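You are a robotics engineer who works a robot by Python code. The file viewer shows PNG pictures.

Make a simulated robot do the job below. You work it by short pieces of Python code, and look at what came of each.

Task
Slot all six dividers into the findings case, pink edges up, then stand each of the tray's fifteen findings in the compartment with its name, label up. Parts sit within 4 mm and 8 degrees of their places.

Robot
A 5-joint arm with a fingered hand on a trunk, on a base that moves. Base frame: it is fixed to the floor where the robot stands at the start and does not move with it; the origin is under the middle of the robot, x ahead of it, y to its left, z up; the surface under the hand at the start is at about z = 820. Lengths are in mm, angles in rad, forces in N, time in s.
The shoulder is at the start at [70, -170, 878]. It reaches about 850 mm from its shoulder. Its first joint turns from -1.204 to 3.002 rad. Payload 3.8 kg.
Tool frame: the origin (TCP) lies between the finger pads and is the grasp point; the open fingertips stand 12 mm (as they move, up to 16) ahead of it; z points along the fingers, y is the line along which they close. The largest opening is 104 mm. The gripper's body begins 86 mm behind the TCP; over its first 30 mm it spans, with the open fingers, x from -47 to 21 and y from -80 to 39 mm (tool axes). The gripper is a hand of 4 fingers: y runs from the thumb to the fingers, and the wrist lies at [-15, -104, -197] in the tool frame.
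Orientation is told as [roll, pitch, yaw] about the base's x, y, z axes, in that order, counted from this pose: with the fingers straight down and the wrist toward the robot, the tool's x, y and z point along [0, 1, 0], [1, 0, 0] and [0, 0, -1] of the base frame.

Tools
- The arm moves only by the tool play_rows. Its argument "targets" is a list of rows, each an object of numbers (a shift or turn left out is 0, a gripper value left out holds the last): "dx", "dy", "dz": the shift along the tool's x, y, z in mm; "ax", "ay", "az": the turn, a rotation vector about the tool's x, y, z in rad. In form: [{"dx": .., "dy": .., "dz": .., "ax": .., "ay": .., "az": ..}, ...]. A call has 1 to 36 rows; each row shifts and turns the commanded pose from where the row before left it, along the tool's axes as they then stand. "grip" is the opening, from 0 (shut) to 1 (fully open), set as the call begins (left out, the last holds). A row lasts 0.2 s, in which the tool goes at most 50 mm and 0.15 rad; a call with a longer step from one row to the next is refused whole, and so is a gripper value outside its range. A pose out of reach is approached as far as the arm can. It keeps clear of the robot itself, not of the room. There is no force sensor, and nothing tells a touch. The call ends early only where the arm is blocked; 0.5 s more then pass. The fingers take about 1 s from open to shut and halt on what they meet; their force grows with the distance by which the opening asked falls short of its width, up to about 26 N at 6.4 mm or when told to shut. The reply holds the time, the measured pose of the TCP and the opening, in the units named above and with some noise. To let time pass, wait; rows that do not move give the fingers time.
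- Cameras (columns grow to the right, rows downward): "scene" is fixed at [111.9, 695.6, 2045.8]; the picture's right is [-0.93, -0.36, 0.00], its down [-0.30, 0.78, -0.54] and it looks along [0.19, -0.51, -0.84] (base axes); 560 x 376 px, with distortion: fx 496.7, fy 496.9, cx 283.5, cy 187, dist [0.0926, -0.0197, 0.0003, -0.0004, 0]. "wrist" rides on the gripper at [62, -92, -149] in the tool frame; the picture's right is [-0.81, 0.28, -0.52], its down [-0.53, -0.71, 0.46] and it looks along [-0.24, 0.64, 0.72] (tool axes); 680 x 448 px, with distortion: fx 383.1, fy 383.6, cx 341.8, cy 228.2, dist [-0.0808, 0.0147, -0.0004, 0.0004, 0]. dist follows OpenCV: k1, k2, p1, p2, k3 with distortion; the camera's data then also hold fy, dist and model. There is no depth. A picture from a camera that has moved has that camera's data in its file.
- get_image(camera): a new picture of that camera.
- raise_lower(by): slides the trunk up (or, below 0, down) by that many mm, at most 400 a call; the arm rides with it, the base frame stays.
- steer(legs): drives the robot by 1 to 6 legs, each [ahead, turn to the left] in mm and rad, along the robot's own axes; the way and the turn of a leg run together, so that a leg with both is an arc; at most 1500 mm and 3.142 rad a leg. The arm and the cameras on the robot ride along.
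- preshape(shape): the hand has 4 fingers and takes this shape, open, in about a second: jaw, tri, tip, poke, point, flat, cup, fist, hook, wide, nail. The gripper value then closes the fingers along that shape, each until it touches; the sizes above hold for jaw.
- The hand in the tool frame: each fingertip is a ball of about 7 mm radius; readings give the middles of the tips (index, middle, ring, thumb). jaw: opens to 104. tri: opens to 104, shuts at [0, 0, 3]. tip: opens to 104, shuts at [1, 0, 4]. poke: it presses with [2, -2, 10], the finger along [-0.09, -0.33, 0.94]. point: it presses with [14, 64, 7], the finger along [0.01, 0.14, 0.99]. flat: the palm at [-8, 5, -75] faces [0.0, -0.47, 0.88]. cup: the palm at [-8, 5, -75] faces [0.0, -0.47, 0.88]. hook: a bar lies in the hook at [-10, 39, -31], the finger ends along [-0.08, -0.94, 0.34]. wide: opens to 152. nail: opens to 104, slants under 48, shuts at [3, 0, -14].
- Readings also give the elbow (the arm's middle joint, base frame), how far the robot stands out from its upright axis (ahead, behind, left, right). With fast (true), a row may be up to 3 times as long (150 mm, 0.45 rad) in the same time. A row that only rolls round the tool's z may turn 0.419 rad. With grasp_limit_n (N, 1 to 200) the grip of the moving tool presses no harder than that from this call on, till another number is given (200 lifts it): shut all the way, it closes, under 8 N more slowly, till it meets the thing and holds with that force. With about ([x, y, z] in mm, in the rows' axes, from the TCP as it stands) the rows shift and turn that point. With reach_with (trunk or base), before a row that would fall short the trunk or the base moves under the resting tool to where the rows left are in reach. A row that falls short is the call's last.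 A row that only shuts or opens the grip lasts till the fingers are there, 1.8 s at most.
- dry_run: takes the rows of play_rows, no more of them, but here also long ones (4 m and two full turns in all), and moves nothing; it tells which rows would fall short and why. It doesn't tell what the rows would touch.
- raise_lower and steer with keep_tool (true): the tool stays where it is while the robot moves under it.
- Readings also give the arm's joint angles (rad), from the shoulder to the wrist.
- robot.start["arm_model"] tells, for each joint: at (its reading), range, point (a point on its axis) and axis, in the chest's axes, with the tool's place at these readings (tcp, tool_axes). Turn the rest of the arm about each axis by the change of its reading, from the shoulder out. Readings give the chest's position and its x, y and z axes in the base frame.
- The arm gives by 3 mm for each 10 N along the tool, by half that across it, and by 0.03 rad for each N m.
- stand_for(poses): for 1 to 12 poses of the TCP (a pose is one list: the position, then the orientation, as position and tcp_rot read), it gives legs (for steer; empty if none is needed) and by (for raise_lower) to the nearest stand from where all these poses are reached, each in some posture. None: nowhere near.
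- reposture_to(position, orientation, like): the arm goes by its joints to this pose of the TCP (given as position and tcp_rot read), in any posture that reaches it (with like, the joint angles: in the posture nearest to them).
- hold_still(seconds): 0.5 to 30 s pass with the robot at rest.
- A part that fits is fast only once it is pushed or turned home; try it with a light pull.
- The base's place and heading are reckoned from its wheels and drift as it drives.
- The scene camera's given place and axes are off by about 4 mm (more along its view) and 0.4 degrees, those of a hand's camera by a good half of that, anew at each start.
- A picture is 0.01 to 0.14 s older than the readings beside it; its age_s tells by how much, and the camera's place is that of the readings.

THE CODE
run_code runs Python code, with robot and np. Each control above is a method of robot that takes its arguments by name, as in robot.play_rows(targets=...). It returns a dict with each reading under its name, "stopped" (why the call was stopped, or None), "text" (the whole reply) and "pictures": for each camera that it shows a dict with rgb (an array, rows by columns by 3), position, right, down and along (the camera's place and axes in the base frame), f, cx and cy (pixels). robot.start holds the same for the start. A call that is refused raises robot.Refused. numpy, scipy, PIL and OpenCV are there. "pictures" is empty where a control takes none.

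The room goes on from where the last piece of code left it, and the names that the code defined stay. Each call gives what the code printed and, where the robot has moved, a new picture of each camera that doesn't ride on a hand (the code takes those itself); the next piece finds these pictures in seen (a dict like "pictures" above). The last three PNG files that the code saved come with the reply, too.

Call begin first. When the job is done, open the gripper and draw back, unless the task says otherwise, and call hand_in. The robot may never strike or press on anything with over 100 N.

Request:
begin()

```text
The code runs in /workdir/runs/start0.
t: 0.0
position: [595.2, -59.4, 1131.4]
tcp_rot: [0.0, 0.0, 0.0]
opening: 103.6
shape: jaw
fingertips: [[5.8, 58.0, 3.6], [-10.7, 59.1, 4.0], [-27.6, 59.0, -0.1], [0.1, -59.2, 2.5]]
joint angles: [2.217, -0.155, 0.0, 0.375, 0.0, -1.946, 0.155]
elbow: [320.2, -118.8, 1104.5]
trunk travel left (down, up): [-331.0, 609.0]
robot x, y, heading: [-2.7, -0.2, 0.0]
stands out: [671.0, 272.0, 309.0, 309.0]
chest position: [0.3, -0.3, 878.2]
chest axes: [[1.0, 0.0, 0.0], [0.0, 1.0, 0.0001], [0.0, -0.0001, 1.0]]
at 0 s; pictures: scene
```

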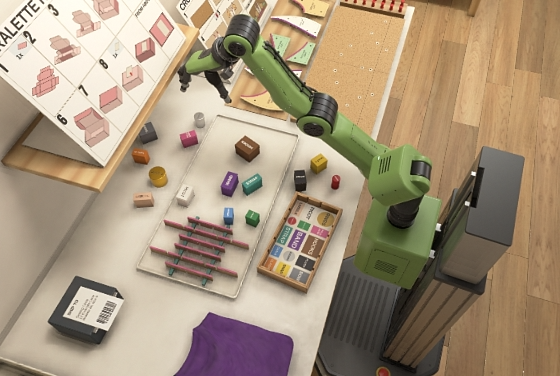

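```python
import json, cv2
from PIL import Image
for k,v in robot.start.items():
    if k!='pictures': print(k, v)
p=robot.start['pictures']
for k,v in p.items():
    print(k,{a:b for a,b in v.items() if a!='rgb'})
r=robot.get_image(camera='wrist')
print(r['text'])
w=r['pictures']['wrist']
print({a:b for a,b in w.items() if a!='rgb'})
Image.fromarray(w['rgb']).resize((1360,896),Image.LANCZOS).save('w.png')
Image.fromarray(p['scene']['rgb']).resize((1680,1128),Image.LANCZOS).save('s.png')
```

```text
stopped None
text t: 0.0
position: [595.2, -59.4, 1131.4]
tcp_rot: [0.0, 0.0, 0.0]
opening: 103.6
shape: jaw
fingertips: [[5.8, 58.0, 3.6], [-10.7, 59.1, 4.0], [-27.6, 59.0, -0.1], [0.1, -59.2, 2.5]]
joint angles: [2.217, -0.155, 0.0, 0.375, 0.0, -1.946, 0.155]
elbow: [320.2, -118.8, 1104.5]
trunk travel left (down, up): [-331.0, 609.0]
robot x, y, heading: [-2.7, -0.2, 0.0]
stands out: [671.0, 272.0, 309.0, 309.0]
chest position: [0.3, -0.3, 878.2]
chest axes: [[1.0, 0.0, 0.0], [0.0, 1.0, 0.0001], [0.0, -0.0001, 1.0]]
t 0.0
position [595.2, -59.4, 1131.4]
tcp_rot [0.0, 0.0, 0.0]
opening 103.6
shape jaw
fingertips [[5.8, 58.0, 3.6], [-10.7, 59.1, 4.0], [-27.6, 59.0, -0.1], [0.1, -59.2, 2.5]]
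joint angles [2.217, -0.155, 0.0, 0.375, 0.0, -1.946, 0.155]
elbow [320.2, -118.8, 1104.5]
trunk travel left (down, up) [-331.0, 609.0]
robot x, y, heading [-2.7, -0.2, 0.0]
stands out [671.0, 272.0, 309.0, 309.0]
chest position [0.3, -0.3, 878.2]
chest axes [[1.0, 0.0, 0.0], [0.0, 1.0, 0.0001], [0.0, -0.0001, 1.0]]
arm_model {'at': [2.21622, -0.15446, 0.0, 0.37594, 0.0, -1.94639, 0.15464], 'range': [[-1.15192, 2.96706], [-0.40143, 2.56563], [0.0, 0.0], [0.03491, 2.51327], [0.0, 0.0], [-2.00713, 2.00713], [-3.00197, 3.00197]], 'point': [[70.0, -100.3, 0.1], [70.0, -169.5, 0.1], [150.4, -153.8, 60.6], [320.1, -117.2, 225.6], [391.9, -102.6, 286.8], [490.8, -75.0, 449.9], [523.9, -75.0, 405.9]], 'axis': [[0.0, -1.0, 0.0001], [0.6015, -0.0001, -0.7988], [0.0, 0.0, 0.0], [0.1229, -0.9881, 0.0927], [0.0, 0.0, 0.0], [0.1229, -0.9881, 0.0927], [0.6018, 0.0, -0.7986]], 'slides': [False, False, False, False, False, False, False], 'tcp': [595.3, -60.0, 252.6], 'tool_axes': [[0.0, 1.0, 0.0], [1.0, 0.0, 0.0], [0.0, 0.0, -1.0]]}
scene {'position': array([ 111.9,  695.6, 2045.8]), 'right': array([-0.9348, -0.3552,  0.    ]), 'down': array([-0.2981,  0.7845, -0.5438]), 'along': array([ 0.1931, -0.5083, -0.8392]), 'f': 496.7, 'cx': 283.5, 'cy': 187.0, 'fy': 496.9, 'dist': array([ 0.0926, -0.0197,  0.0003, -0.0004,  0.    ]), 'model': 'radial', 'age_s': 0.057}
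wrist {'position': array([ 503.1,    1.5, 1280.6]), 'right': array([ 0.2753, -0.8104,  0.5173]), 'down': array([-0.7136, -0.5328, -0.4548]), 'along': array([ 0.6442, -0.2439, -0.725 ]), 'f': 383.1, 'cx': 341.8, 'cy': 228.2, 'fy': 383.6, 'dist': array([-0.0808,  0.0147, -0.0004,  0.0004,  0.    ]), 'model': 'radial', 'age_s': 0.053}
taken
{'position': array([ 503.1,    1.5, 1280.6]), 'right': array([ 0.2753, -0.8104,  0.5173]), 'down': array([-0.7136, -0.5328, -0.4548]), 'along': array([ 0.6442, -0.2439, -0.725 ]), 'f': 383.1, 'cx': 341.8, 'cy': 228.2, 'fy': 383.6, 'dist': array([-0.0808,  0.0147, -0.0004,  0.0004,  0.    ]), 'model': 'radial', 'age_s': 0.053}
at 0 s; pictures: w.png, s.png
```

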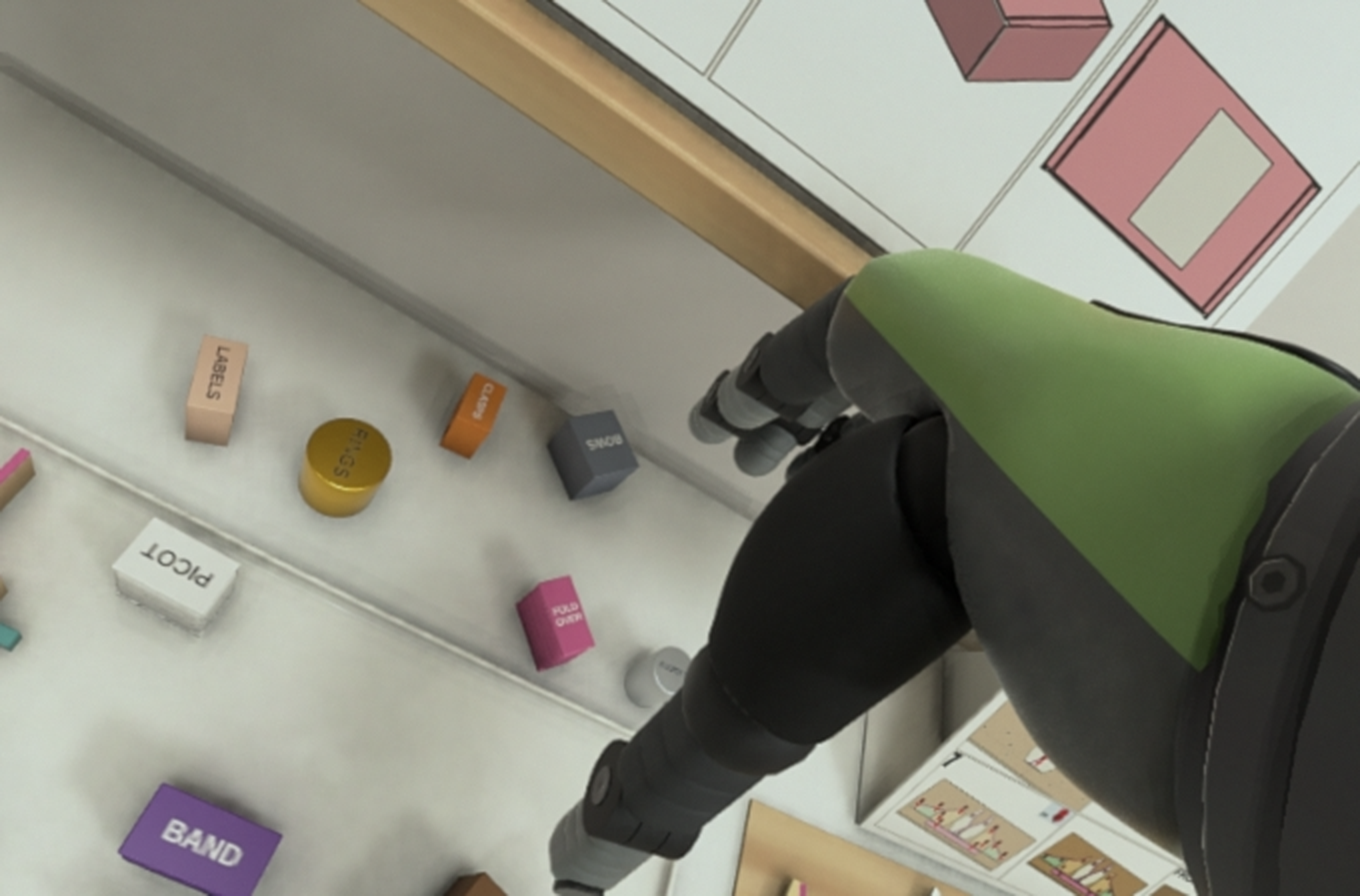

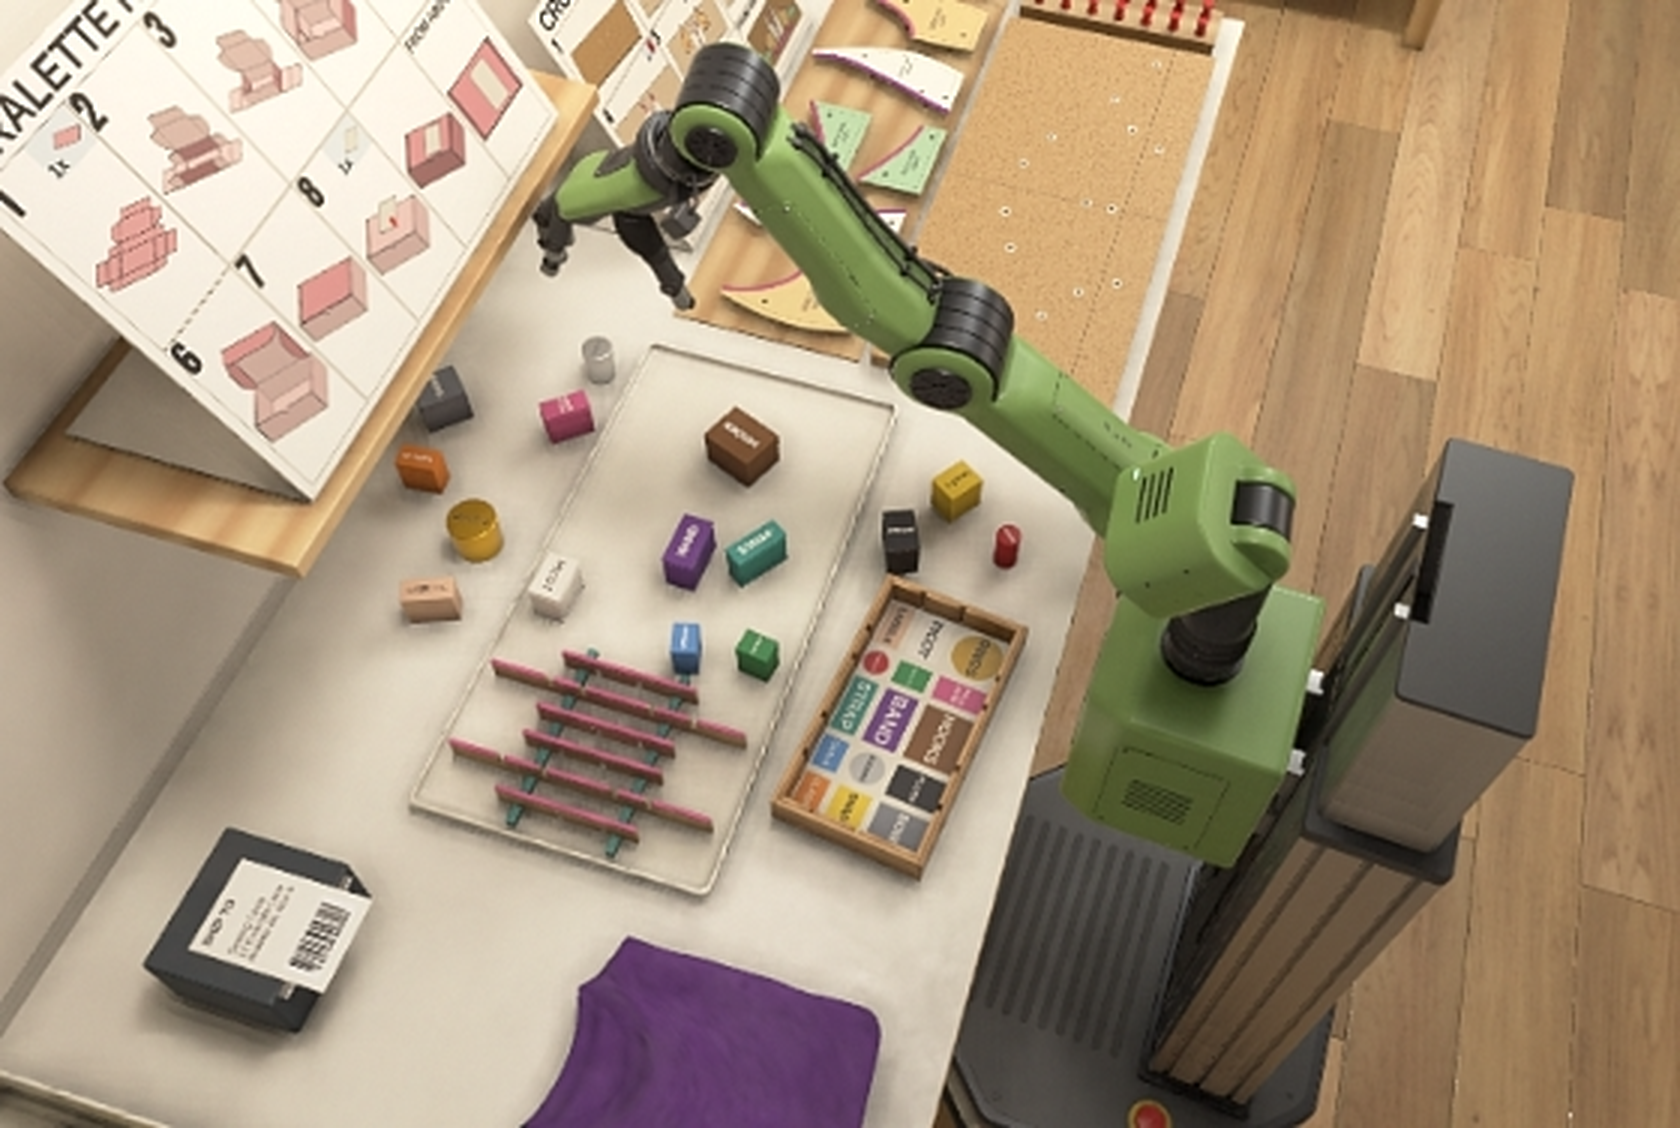

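```python
import cv2, numpy as np
from PIL import Image, ImageDraw
from scipy.spatial.transform import Rotation as Rot
np.set_printoptions(precision=3,suppress=True,linewidth=160)
def camR(c):
    M=np.array([c['right'],c['down'],c['along']],float)
    u,s,vt=np.linalg.svd(M); return u@vt
def proj(c,P):
    P=np.atleast_2d(np.array(P,float))
    q=(P-np.array(c['position']))@camR(c).T
    x=q[:,0]/q[:,2]; y=q[:,1]/q[:,2]
    k1,k2,p1,p2,k3=c['dist']; r2=x*x+y*y
    g=1+k1*r2+k2*r2*r2+k3*r2**3
    xd=x*g+2*p1*x*y+p2*(r2+2*x*x); yd=y*g+p1*(r2+2*y*y)+2*p2*x*y
    uv=np.stack([c['f']*xd+c['cx'],c['fy']*yd+c['cy']],1)
    uv[(q[:,2]<=1)|(r2>2.2)]=-1e4
    return uv
def ray(c,uv):
    uv=np.atleast_2d(np.array(uv,float))
    K=np.array([[c['f'],0,c['cx']],[0,c['fy'],c['cy']],[0,0,1]])
    n=cv2.undistortPointsIter(uv.reshape(-1,1,2),K,np.array(c['dist'],float),None,None,(3,50,1e-9)).reshape(-1,2)
    d=np.c_[n,np.ones(len(n))]@camR(c)
    return d/np.linalg.norm(d,axis=1,keepdims=True)
def bp(c,uv,z):
    d=ray(c,uv); o=np.array(c['position'],float)
    t=(z-o[2])/d[:,2]
    return o+d*t[:,None]
def ortho(c,x0,x1,y0,y1,z,s=2,grid=50,name=None):
    # up = +x, left = +y
    H=int((x1-x0)*s);W=int((y1-y0)*s)
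    X=x1-(np.arange(H)+.5)/s; Y=y1-(np.arange(W)+.5)/s
    XX,YY=np.meshgrid(X,Y,indexing='ij')
    uv=proj(c,np.c_[XX.ravel(),YY.ravel(),np.full(XX.size,z)]).astype(np.float32)
    im=cv2.remap(c['rgb'],uv[:,0].reshape(H,W),uv[:,1].reshape(H,W),cv2.INTER_CUBIC)
    if grid:
        ov=im.copy()
        for x in range(int(np.ceil(x0/grid)*grid),int(x1),grid):
            r=int(round((x1-x)*s-.5)); cv2.line(ov,(0,r),(W,r),(0,0,255),1); cv2.putText(im,str(x),(2,r-2),0,.45,(255,0,0),1,cv2.LINE_AA);cv2.putText(ov,str(x),(2,r-2),0,.45,(255,0,0),1,cv2.LINE_AA)
        for y in range(int(np.ceil(y0/grid)*grid),int(y1),grid):
            q=int(round((y1-y)*s-.5)); cv2.line(ov,(q,0),(q,H),(0,0,255),1); cv2.putText(im,str(y),(q+2,12),0,.45,(255,0,0),1,cv2.LINE_AA);cv2.putText(ov,str(y),(q+2,12),0,.45,(255,0,0),1,cv2.LINE_AA)
        im=cv2.addWeighted(im,.7,ov,.3,0)
    if name: Image.fromarray(im).save(name)
    return im
S0=robot.start['pictures']['scene']
W0=w
ortho(S0,100,950,-400,600,820,s=1.4,name='o.png')
Image.fromarray(S0['rgb'][180:310,120:350]).resize((1610,910),Image.LANCZOS).save('c.png')
print([m for m in dir(robot) if not m.startswith('_')])
```

```text
['Refused', 'start']
at 0 s; pictures: o.png, c.png
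```

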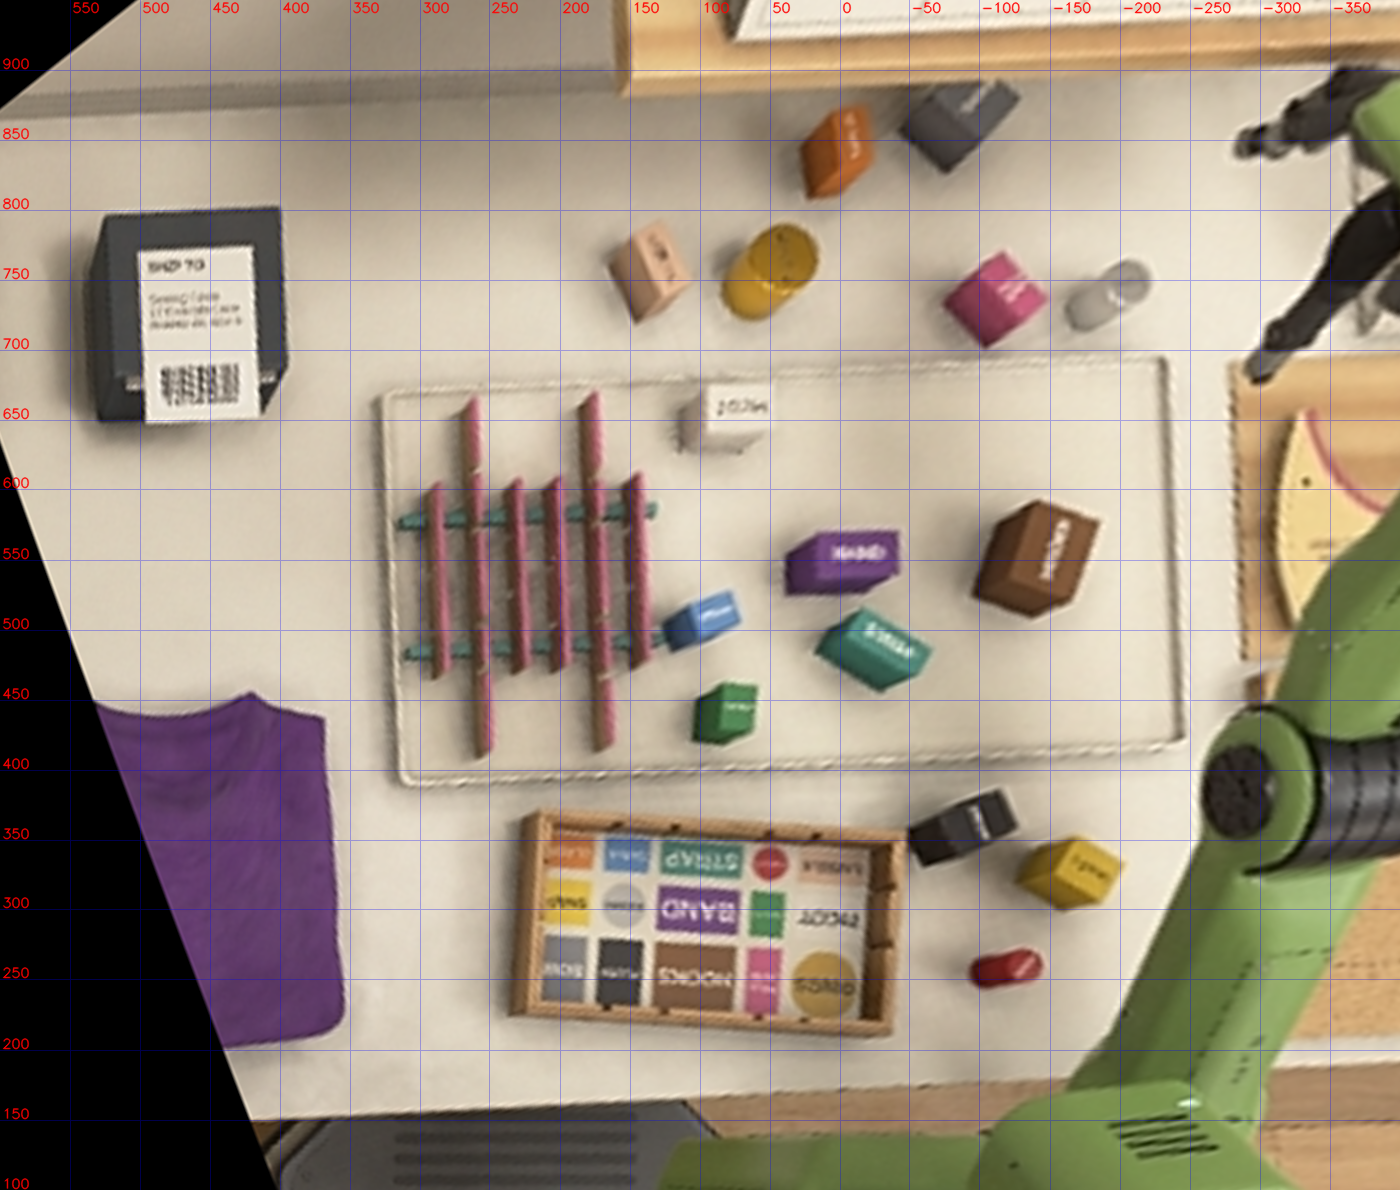

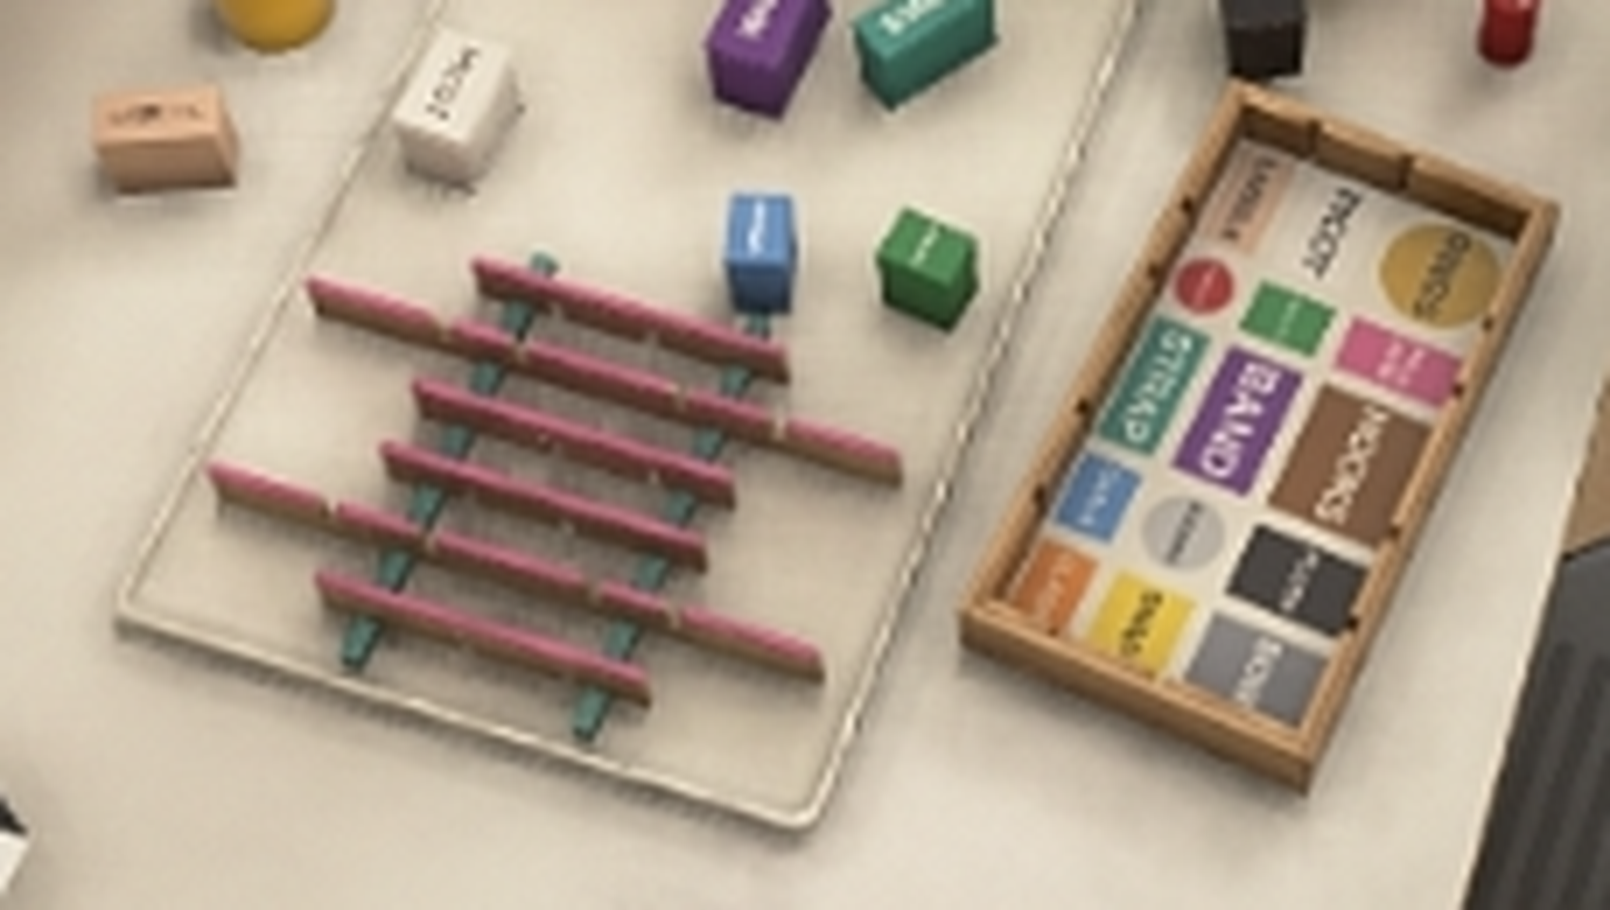

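```python
from scipy.optimize import least_squares
AM=robot.start['arm_model']
JI=[0,1,3,5,6]
Q0=np.array(AM['at'])[JI]; QR=np.array(AM['range'])[JI]
JP=np.array(AM['point'])[JI]; JA=np.array(AM['axis'])[JI]; JA/=np.linalg.norm(JA,axis=1,keepdims=True)
TCP0=np.array(AM['tcp']); RT0=np.array(AM['tool_axes']).T
RD=np.array([[0,1,0],[1,0,0],[0,0,-1.]]).T
def rod(a,t):
    K=np.array([[0,-a[2],a[1]],[a[2],0,-a[0]],[-a[1],a[0],0]])
    return np.eye(3)+np.sin(t)*K+(1-np.cos(t))*K@K
def Rz(t): return rod([0,0,1],t)
def Rx(t): return rod([1,0,0],t)
def Ry(t): return rod([0,1,0],t)
def fk(q,full=False):
    R=np.eye(3);t=np.zeros(3);pts=[];axs=[]
    for i in range(5):
        pts.append(R@JP[i]+t);axs.append(R@JA[i])
        Ri=rod(JA[i],q[i]-Q0[i]); ti=JP[i]-Ri@JP[i]
        t=R@ti+t;R=R@Ri
    if full: return R@TCP0+t,R@RT0,np.array(pts),np.array(axs)
    return R@TCP0+t,R@RT0
def rpy2R(r): return Rot.from_euler('xyz',r).as_matrix()@RD
def R2rpy(R): return Rot.from_matrix(R@RD.T).as_euler('xyz')
p,R,pts,axs=fk(np.array([0,0,0,0,0.]),True); print(p,R,pts,axs,sep='\n')
def ik6(P,R,q0=None,zc0=None,base=(0,0,0)):
    # unknown: 5 joints and chest height
    B=Rz(base[2]); Pl=B.T@(np.array(P,float)-[base[0],base[1],0]); Rl=B.T@R
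    x=np.r_[Q0 if q0 is None else q0, 900 if zc0 is None else zc0]
    lo=np.r_[QR[:,0],548];hi=np.r_[QR[:,1],1486]
    for it in range(60):
        p,Rr,pts,axs=fk(x[:5],True)
        e=np.r_[Pl-p-[0,0,x[5]],300*Rot.from_matrix(Rl@Rr.T).as_rotvec()]
        if np.linalg.norm(e)<0.01:break
        J=np.zeros((6,6));J[:3,:5]=np.cross(axs,p-pts).T;J[3:,:5]=300*axs.T;J[2,5]=300
        d=np.linalg.solve(J.T@J+np.eye(6)*4,J.T@e); m=np.abs(d).max()
        if m>.4:d*=.4/m
        d[5]*=300
        x=np.clip(x+d,lo,hi)
    return x,np.linalg.norm(e)
rng=np.random.default_rng(0)
def ikall(P,R,base=(0,0,0),n=14):
    S=[]
    for k in range(n):
        x,e=ik6(P,R,rng.uniform(QR[:,0],QR[:,1]),rng.uniform(700,1450),base)
        if e<.5 and not any(np.abs(x[:5]-s[:5]).max()<.05 for s in S): S.append(x)
    return S
for P in [(290,90,850),(535,220,850),(760,0,850)]:
    print(P)
    for yaw in np.arange(-180,180,30):
        S=ikall(P,Rz(np.radians(yaw))@RD,n=8)
        print('  ',yaw,[np.round(s,2).tolist() for s in S])
```

```text
[  34.776 -154.577 -843.303]
[[-0.     0.799 -0.602]
 [ 1.     0.    -0.   ]
 [ 0.    -0.602 -0.799]]
[[  70.    -100.3      0.1  ]
 [  69.994 -169.5      0.111]
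 [  99.695 -169.485 -339.379]
 [  70.055 -169.58  -622.842]
 [  70.011 -169.573 -677.902]]
[[ 0. -1.  0.]
 [-1. -0.  0.]
 [ 0. -1.  0.]
 [ 0. -1.  0.]
 [ 0.  0. -1.]]
(290, 90, 850)
   -180 []
   -150 []
   -120 []
   -90 []
   -60 []
   -30 []
   0 []
   30 []
   60 []
   90 []
   120 []
   150 []
(535, 220, 850)
   -180 []
   -150 []
   -120 []
   -90 []
   -60 []
   -30 []
   0 []
   30 []
   60 []
   90 []
   120 []
   150 []
(760, 0, 850)
   -180 []
   -150 []
   -120 []
   -90 []
   -60 []
   -30 []
   0 []
   30 []
   60 []
   90 []
   120 []
   150 []
at 0 s; pictures: none, as the robot has not moved
```

```python
print(ik6((595.2,-59.4,1131.4),RD))
p0,Rt0,pts0,axs0=fk(np.zeros(5),True)
def rodv(a,t):
    return Rot.from_rotvec(np.outer(t,a)).as_matrix()
N=400000
q1=rng.uniform(*QR[0],N);q2=rng.uniform(*QR[1],N);q4=rng.uniform(*QR[2],N)
R1=rodv(axs0[0],q1);R2=R1@rodv(axs0[1],q2);R3=R2@rodv(axs0[2],q4)
Wp=pts0[1]+R2@(pts0[2]-pts0[1])+R3@(pts0[3]-pts0[2])
e1=R3@axs0[4]; e2=R3@np.cross(axs0[3],axs0[4])
amp=np.hypot(e1[:,2],e2[:,2]);ph=np.arctan2(e2[:,2],e1[:,2])
ok=amp>0.8
res=[]
for sg in (1,-1):
    q6=(ph+sg*np.arccos(np.clip(-0.799/amp,-1,1))+np.pi)%(2*np.pi)-np.pi
    a=e1*np.cos(q6)[:,None]+e2*np.sin(q6)[:,None]
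    yaw=np.arctan2(a[:,1],a[:,0])
    m=ok&(np.abs(q6)<2.0)
    T=Wp+np.c_[104.4*np.cos(yaw)-15*np.sin(yaw),104.4*np.sin(yaw)+15*np.cos(yaw),np.full(N,-197.3)]
    res.append(np.c_[T,np.degrees(yaw),q1,q2,q4,q6][m])
res=np.vstack(res)
res=res[(res[:,2]>-640)&(res[:,2]<300)]
print(len(res))
try:
    import matplotlib; print('mpl')
except Exception as e: print(e)
def panel(r,title):
    im=np.full((330,400,3),255,np.uint8)
    col=cv2.applyColorMap(np.clip((r[:,2]+640)/940*255,0,255).astype(np.uint8).reshape(-1,1),cv2.COLORMAP_JET).reshape(-1,3)[:,::-1] if len(r) else []
    for (x,y),c in zip(r[:,:2],col):
        cv2.circle(im,(int((500-y)/4),int((1100-x)/4)),1,tuple(int(v) for v in c),-1)
    for x in range(0,1100,200): cv2.line(im,(0,(1100-x)//4),(400,(1100-x)//4),(150,150,150),1); cv2.putText(im,str(x),(0,(1100-x)//4),0,.35,(0,0,0))
    for y in range(-1000,500,200): cv2.line(im,((500-y)//4,0),((500-y)//4,330),(150,150,150),1); cv2.putText(im,str(y),((500-y)//4,325),0,.35,(0,0,0))
    cv2.putText(im,title,(150,20),0,.7,(0,0,0),2)
    return im
ys=[-180,-135,-90,-60,-45,-30,-15,0,15,30,45,60,75,90,120,150]
ps=[panel(res[np.abs((res[:,3]-y+180)%360-180)<2],str(y)) for y in ys]
Image.fromarray(np.vstack([np.hstack(ps[i:i+4]) for i in range(0,16,4)])).save('ws.png')
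```

```text
(array([  2.216,  -0.155,   0.376,  -1.947,   0.156, 878.842]), np.float64(0.0019700077910320894))
203676
No module named 'matplotlib'
at 0 s; pictures: ws.png
```

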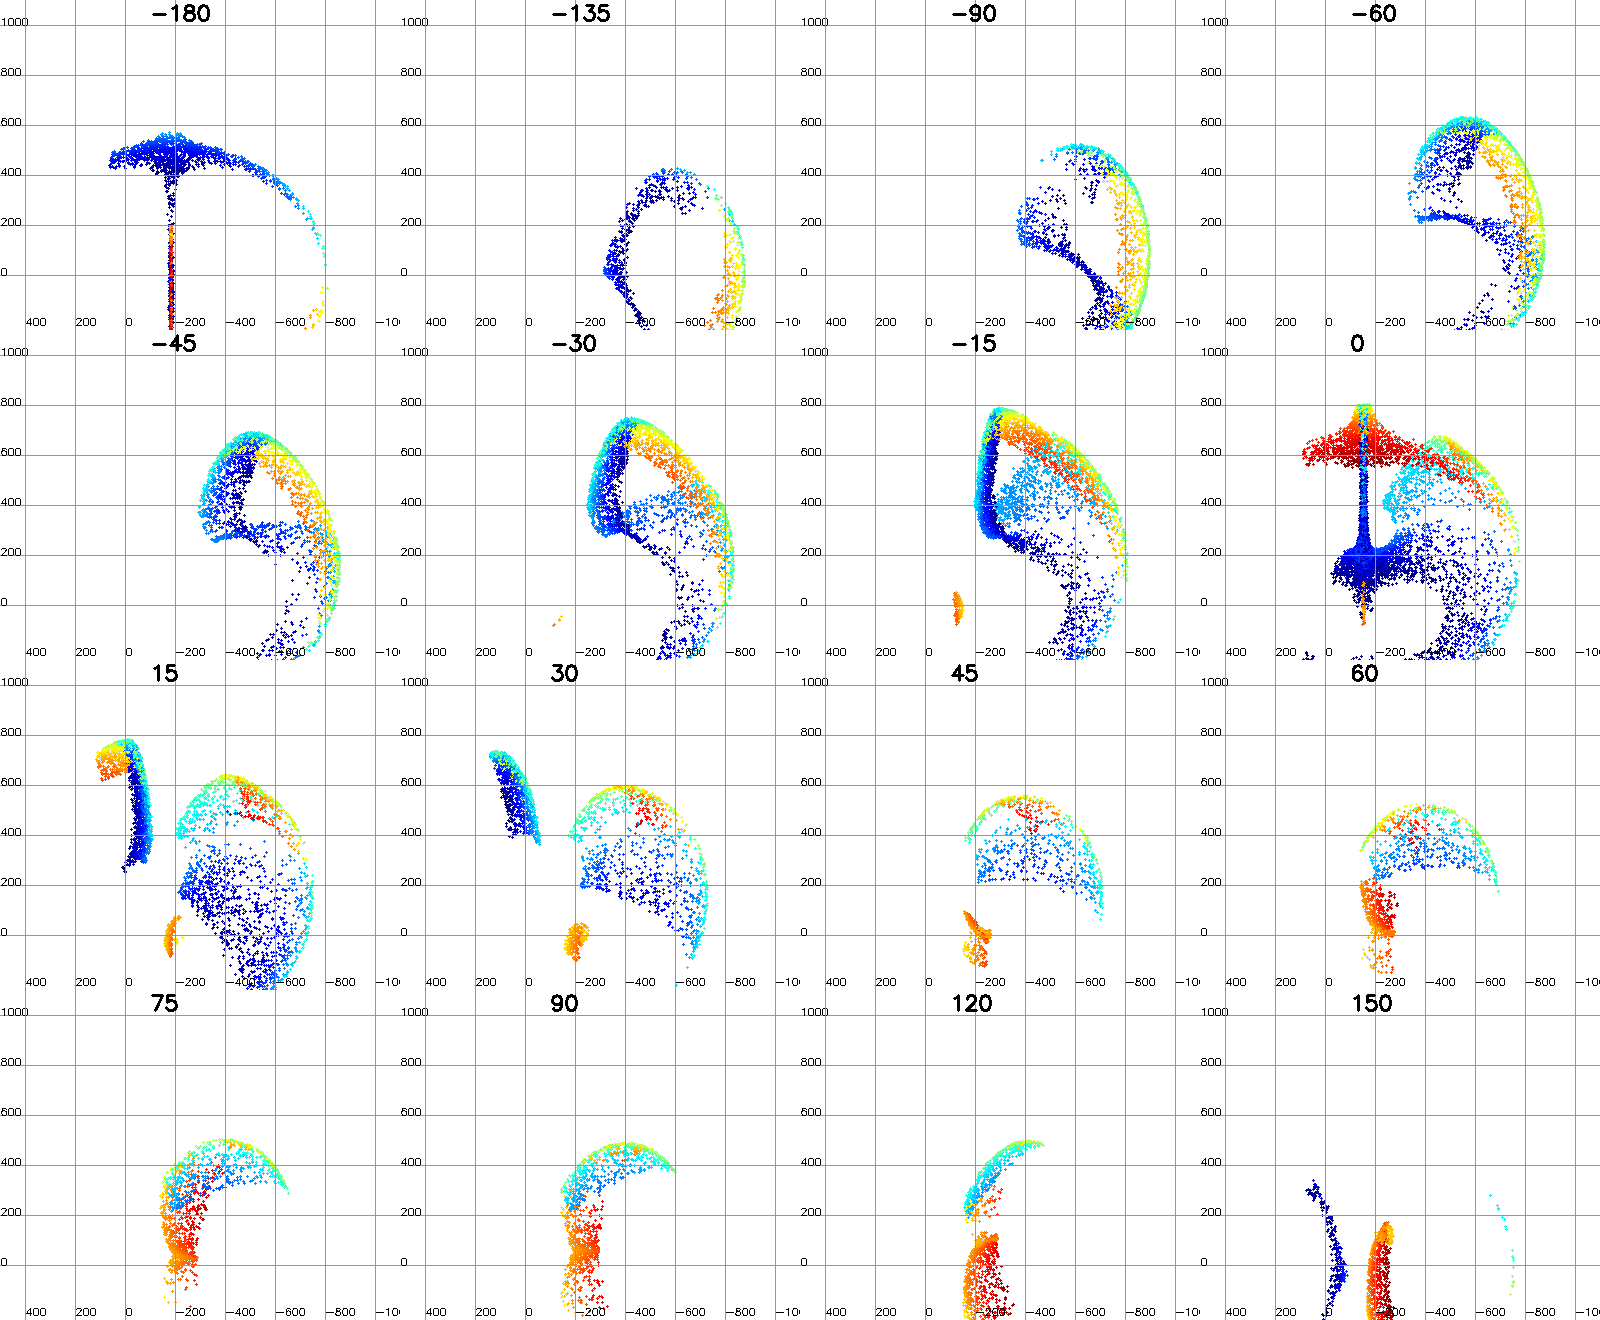

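```python
def tri(obs):
    A=np.zeros((3,3));b=np.zeros(3)
    for c,uv in obs:
        d=ray(c,uv)[0];M=np.eye(3)-np.outer(d,d);A+=M;b+=M@np.array(c['position'])
    P=np.linalg.solve(A,b)
    return P,[np.round(proj(c,P)[0]-uv,1).tolist() for c,uv in obs]
def u3(p): return (np.array(p,float)+.5)/3-.5
def u2(p): return (np.array(p,float)+.5)/2-.5
# shelf front lower edge
d1=ray(W0,[u2((360,0)),u2((810,305))]);n1=np.cross(*d1)
for uv in [(300,575),(597,100),(300,565)]:
    d=ray(S0,u3(uv))[0];t=n1@(W0['position']-S0['position'])/(n1@d);print('shelf',S0['position']+t*d)
for nm,a,b in [('picot',(556,575),(176,566)),('rings',(472,520),(348,452)),('band',(688,540),(203,842)),('fold',(568,404),(566,613)),('labels',(432,587),(219,372))]:
    print(nm,tri([(S0,u3(a)),(W0,u2(b))]))
Image.fromarray(S0['rgb'][230:376,270:500]).resize((1380,876),Image.LANCZOS).save('c.png')
for z in (0,100,200,300): print(z,bp(S0,[u3(p) for p in [(1030,778),(950,1055),(965,1100),(1340,1030),(1320,1110),(1415,45)]],z)[:,:2].round().tolist())
```

```text
shelf [ 676.582  301.215 1150.546]
shelf [ 693.805 -210.485 1161.21 ]
shelf [ 684.061  291.906 1145.908]
picot (array([635.263,  88.95 , 859.028]), [[1.4, 0.4], [1.8, -3.8]])
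rings (array([745.204,  56.397, 848.288]), [[0.9, 0.6], [1.5, -2.0]])
band (array([534.878,   7.334, 860.182]), [[1.9, -0.1], [0.8, -6.5]])
fold (array([ 727.109, -109.315,  843.557]), [[0.6, 0.4], [0.8, -1.5]])
labels (array([740.862, 140.132, 855.181]), [[0.5, 0.3], [0.9, -1.1]])
0 [[198.0, -280.0], [181.0, 143.0], [144.0, 190.0], [-295.0, -78.0], [-288.0, 33.0], [-50.0, -2137.0]]
100 [[193.0, -232.0], [178.0, 170.0], [143.0, 215.0], [-275.0, -40.0], [-269.0, 66.0], [-42.0, -1998.0]]
200 [[189.0, -184.0], [174.0, 197.0], [141.0, 239.0], [-255.0, -2.0], [-249.0, 98.0], [-34.0, -1860.0]]
300 [[185.0, -137.0], [171.0, 224.0], [140.0, 264.0], [-235.0, 35.0], [-230.0, 130.0], [-26.0, -1721.0]]
at 0 s; pictures: c.png
```

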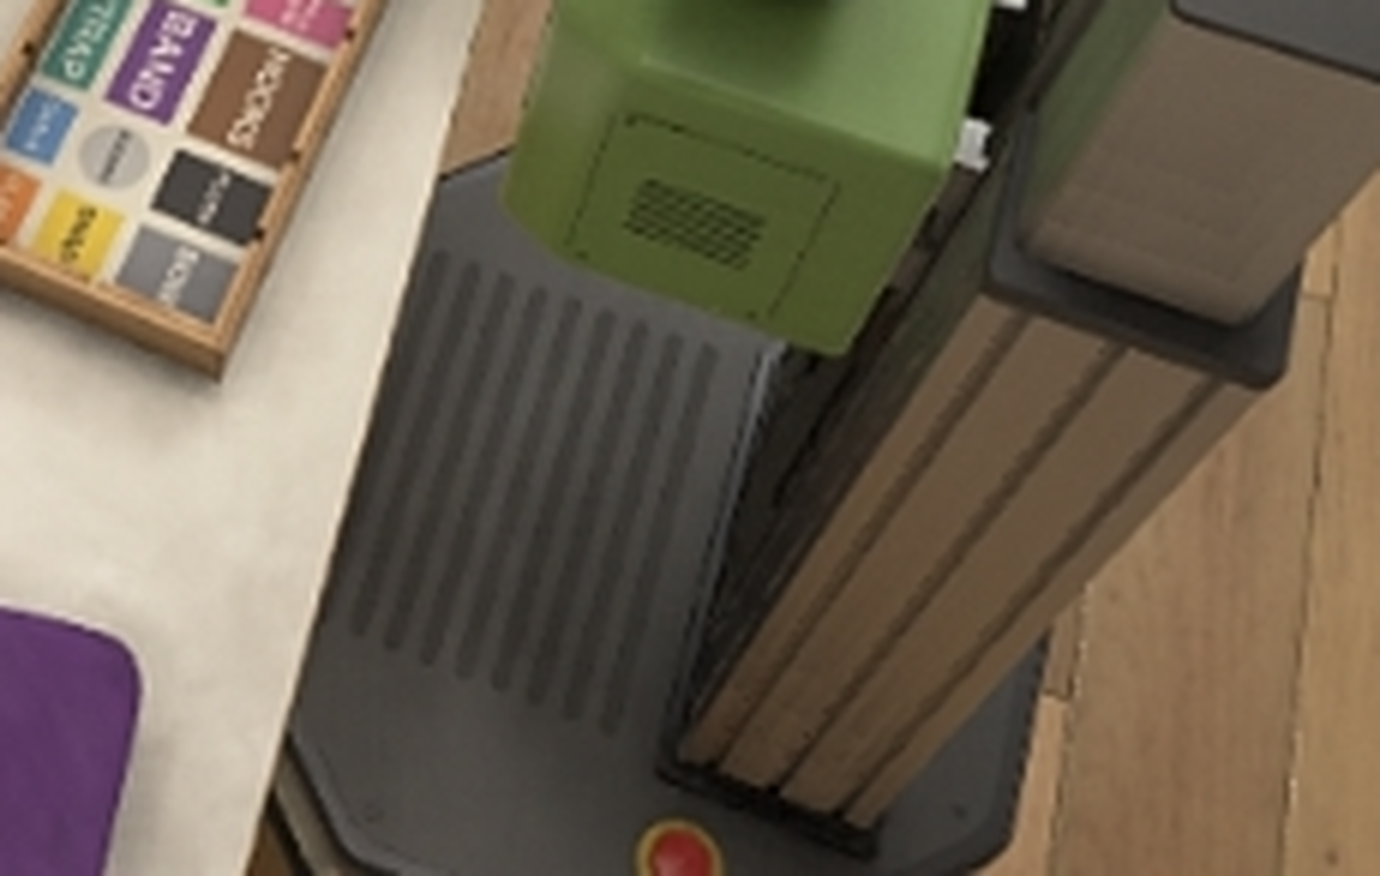

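```python
S_=pts0[1].copy(); UE=pts0[2]-pts0[1]; EW=pts0[3]-pts0[2]; L2=np.linalg.norm(EW)
WT=Rt0.T@(pts0[3]-p0); AT=Rt0.T@axs0[4]
print(WT,AT)
def ikan(P,R,base=(0,0,0),zr=(560,1480),marg=0.0):
    B=Rz(base[2]); Pl=B.T@(np.array(P,float)-[base[0],base[1],0]); Rl=B.T@R
    Wl=Pl+Rl@WT; a=Rl@AT
    zc=np.arange(zr[0],zr[1],4.)
    D=Wl[None]-S_-np.c_[0*zc,0*zc,zc]
    n0=np.cross(D,a); n0/=np.linalg.norm(n0,axis=1,keepdims=True)+1e-12
    out=[]
    for s1 in(1,-1):
        n=s1*n0
        for s2 in (1,-1):
            q2=s2*np.arccos(np.clip(-n[:,1],-1,1)); q1=np.arctan2(-n[:,0]*s2,n[:,2]*s2)
            ex=UE[0]+0*q2; ey=np.sin(q2)*UE[2]; ez=np.cos(q2)*UE[2]
            E=np.c_[ex*np.cos(q1)-ez*np.sin(q1),ey,ex*np.sin(q1)+ez*np.cos(q1)]
            f=np.linalg.norm(D-E,axis=1)-L2
            for i in np.nonzero((f[:-1]*f[1:]<0)&(np.abs(f[:-1]-f[1:])<60))[0]:
                t=f[i]/(f[i]-f[i+1]); z=zc[i]+4*t
                qq1=q1[i]+t*(q1[i+1]-q1[i]);qq2=q2[i]+t*(q2[i+1]-q2[i])
                if not(QR[0,0]<qq1<QR[0,1] and QR[1,0]<qq2<QR[1,1]):continue
                R2=rod(axs0[0],qq1)@rod(axs0[1],qq2)
                v=R2.T@(Wl-S_-[0,0,z])-UE
                q4=np.arctan2(v[0],-v[2])-np.arctan2(EW[0],-EW[2])
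                al=R2.T@a; q6=(np.arctan2(al[0],-al[2])-q4+np.pi)%(2*np.pi)-np.pi
                R4=R2@rod(axs0[2],q4+q6); M=R4.T@Rl@Rt0.T
                q7=-np.arctan2(M[1,0],M[0,0])
                q=np.array([qq1,qq2,q4,q6,q7])
                if np.all(q>QR[:,0]+marg) and np.all(q<QR[:,1]-marg): out.append(np.r_[q,z])
    return out
for yaw in range(-90,121,15):
    s=ikan((290,90,850),Rz(np.radians(yaw))@RD,(-60,440,0))
    print(yaw,[x.round(2).tolist() for x in s],[round(ik6((290,90,850),Rz(np.radians(yaw))@RD,x[:5],x[5],(-60,440,0))[0][5]) for x in s])
def save(c,name,k=2): Image.fromarray(c['rgb']).resize((int(c['rgb'].shape[1]*k),int(c['rgb'].shape[0]*k)),Image.LANCZOS).save(name)
r=robot.steer(legs=[[-350,0]]);print(r['text'])
r=robot.get_image(camera='wrist');W1=r['pictures']['wrist'];save(W1,'w.png')
print(r.keys())
```

```text
[ -15.007 -104.5   -197.3  ] [-0.     0.602  0.799]
-90 [] []
-75 [] []
-60 [[-0.24, 0.64, 2.34, -1.83, 1.29, 1236.0]] [1236]
-45 [[-0.39, 0.64, 2.2, -1.43, 1.15, 1299.39]] [1299]
-30 [[-0.42, 0.53, 1.89, -0.95, 0.87, 1393.79]] [1394]
-15 [[-0.97, 1.78, 2.3, -0.89, 1.99, 1242.56]] [1242]
0 [[-0.93, 1.63, 2.2, -0.63, 1.63, 1260.37]] [1260]
15 [[-0.93, 1.63, 2.1, -0.37, 1.42, 1272.0]] [1272]
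30 [[-0.95, 1.69, 2.0, -0.12, 1.26, 1274.62]] [1275]
45 [[-0.98, 1.78, 1.92, 0.1, 1.13, 1270.78]] [1271]
60 [[-1.01, 1.88, 1.84, 0.31, 0.99, 1263.28]] [1263]
75 [[0.02, 2.51, 1.14, 1.86, 1.79, 649.29], [-1.05, 1.99, 1.77, 0.49, 0.85, 1255.2]] [649, 1255]
90 [[-0.04, 2.5, 1.19, 1.93, 1.55, 679.84], [-1.1, 2.11, 1.7, 0.65, 0.7, 1250.29]] [680, 1250]
105 [] []
120 [] []
t: 2.7
position: [246.2, -56.9, 1130.3]
tcp_rot: [0.0, -0.001, 0.005]
opening: 103.6
shape: jaw
fingertips: [[5.8, 58.0, 3.6], [-10.7, 59.1, 4.0], [-27.6, 59.0, -0.1], [0.1, -59.2, 2.5]]
joint angles: [2.217, -0.155, 0.0, 0.375, 0.0, -1.946, 0.155]
elbow: [-28.9, -116.1, 1103.4]
trunk travel left (down, up): [-331.0, 609.0]
robot x, y, heading: [-350.5, -0.8, 0.004]
stands out: [672.0, 272.0, 309.0, 309.0]
chest position: [-349.4, -1.1, 879.3]
chest axes: [[1.0, 0.0049, -0.0003], [-0.0049, 1.0, 0.0001], [0.0003, -0.0001, 1.0]]
dict_keys(['stopped', 'text', 'taken', 'pictures'])
at 3 s; pictures: scene, w.png
```

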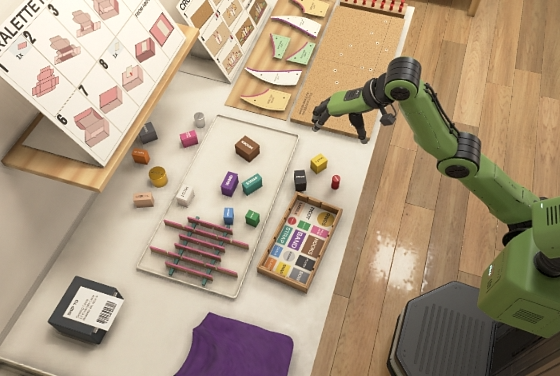

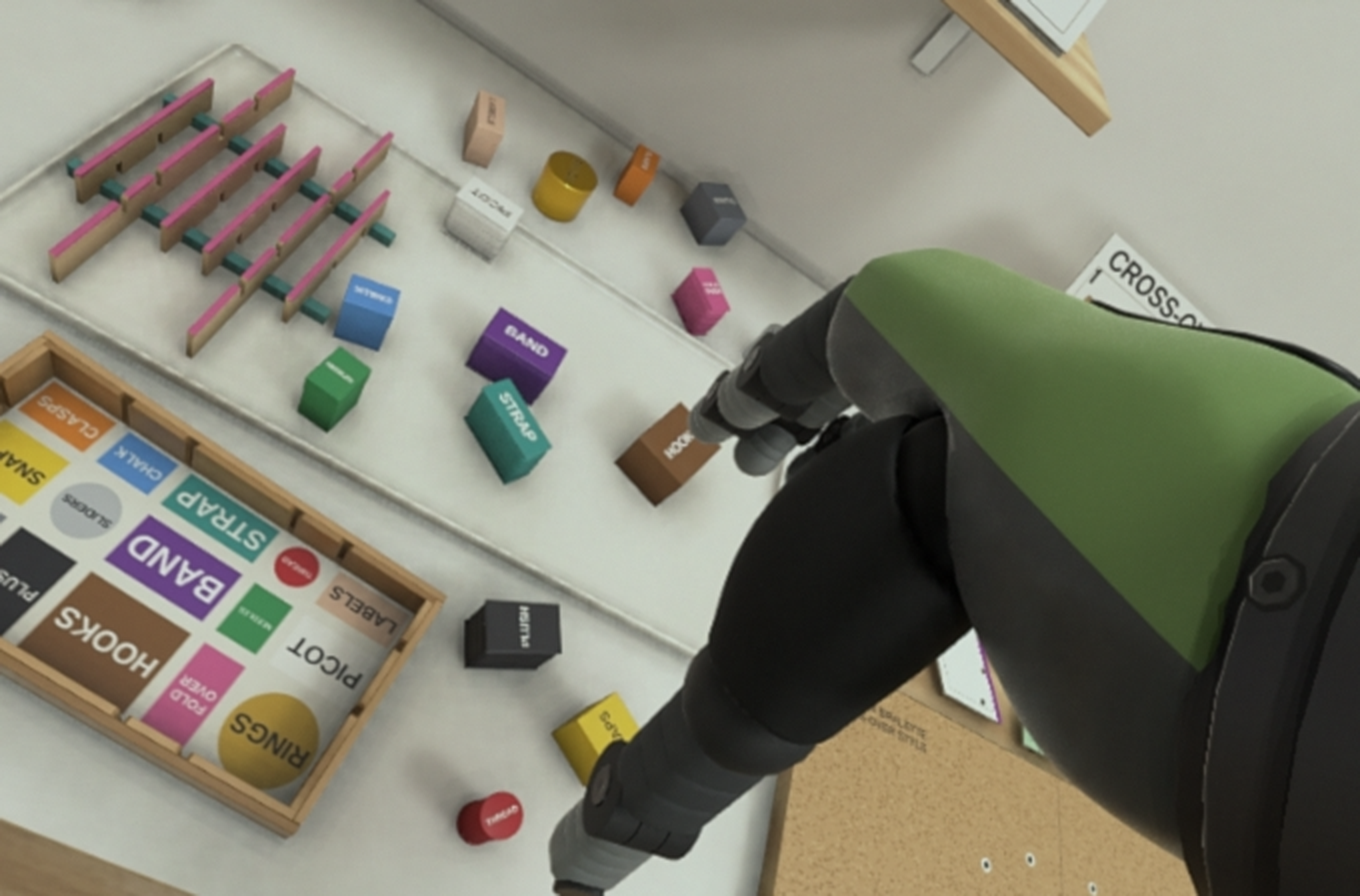

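```python
def wp(): return robot.get_image(camera='wrist')['pictures']['wrist']
def sp(): return robot.get_image(camera='scene')['pictures']['scene']
S1=seen['scene']
r=robot.steer(legs=[[0,0.35]]);print(r['position'],r['tcp_rot'],r['robot x, y, heading'])
W2=wp();save(W2,'w1.png')
r=robot.steer(legs=[[0,0.4]]);print(r['position'],r['tcp_rot'],r['robot x, y, heading'])
W3=wp();save(W3,'w2.png')
```

```text
[229.0, 154.2, 1130.0] [0.0, 0.003, 0.361] [-356.4, -3.7, 0.362]
[119.7, 373.2, 1130.5] [0.0, -0.001, 0.773] [-352.3, -2.8, 0.775]
at 6 s; pictures: scene, w1.png, w2.png
```

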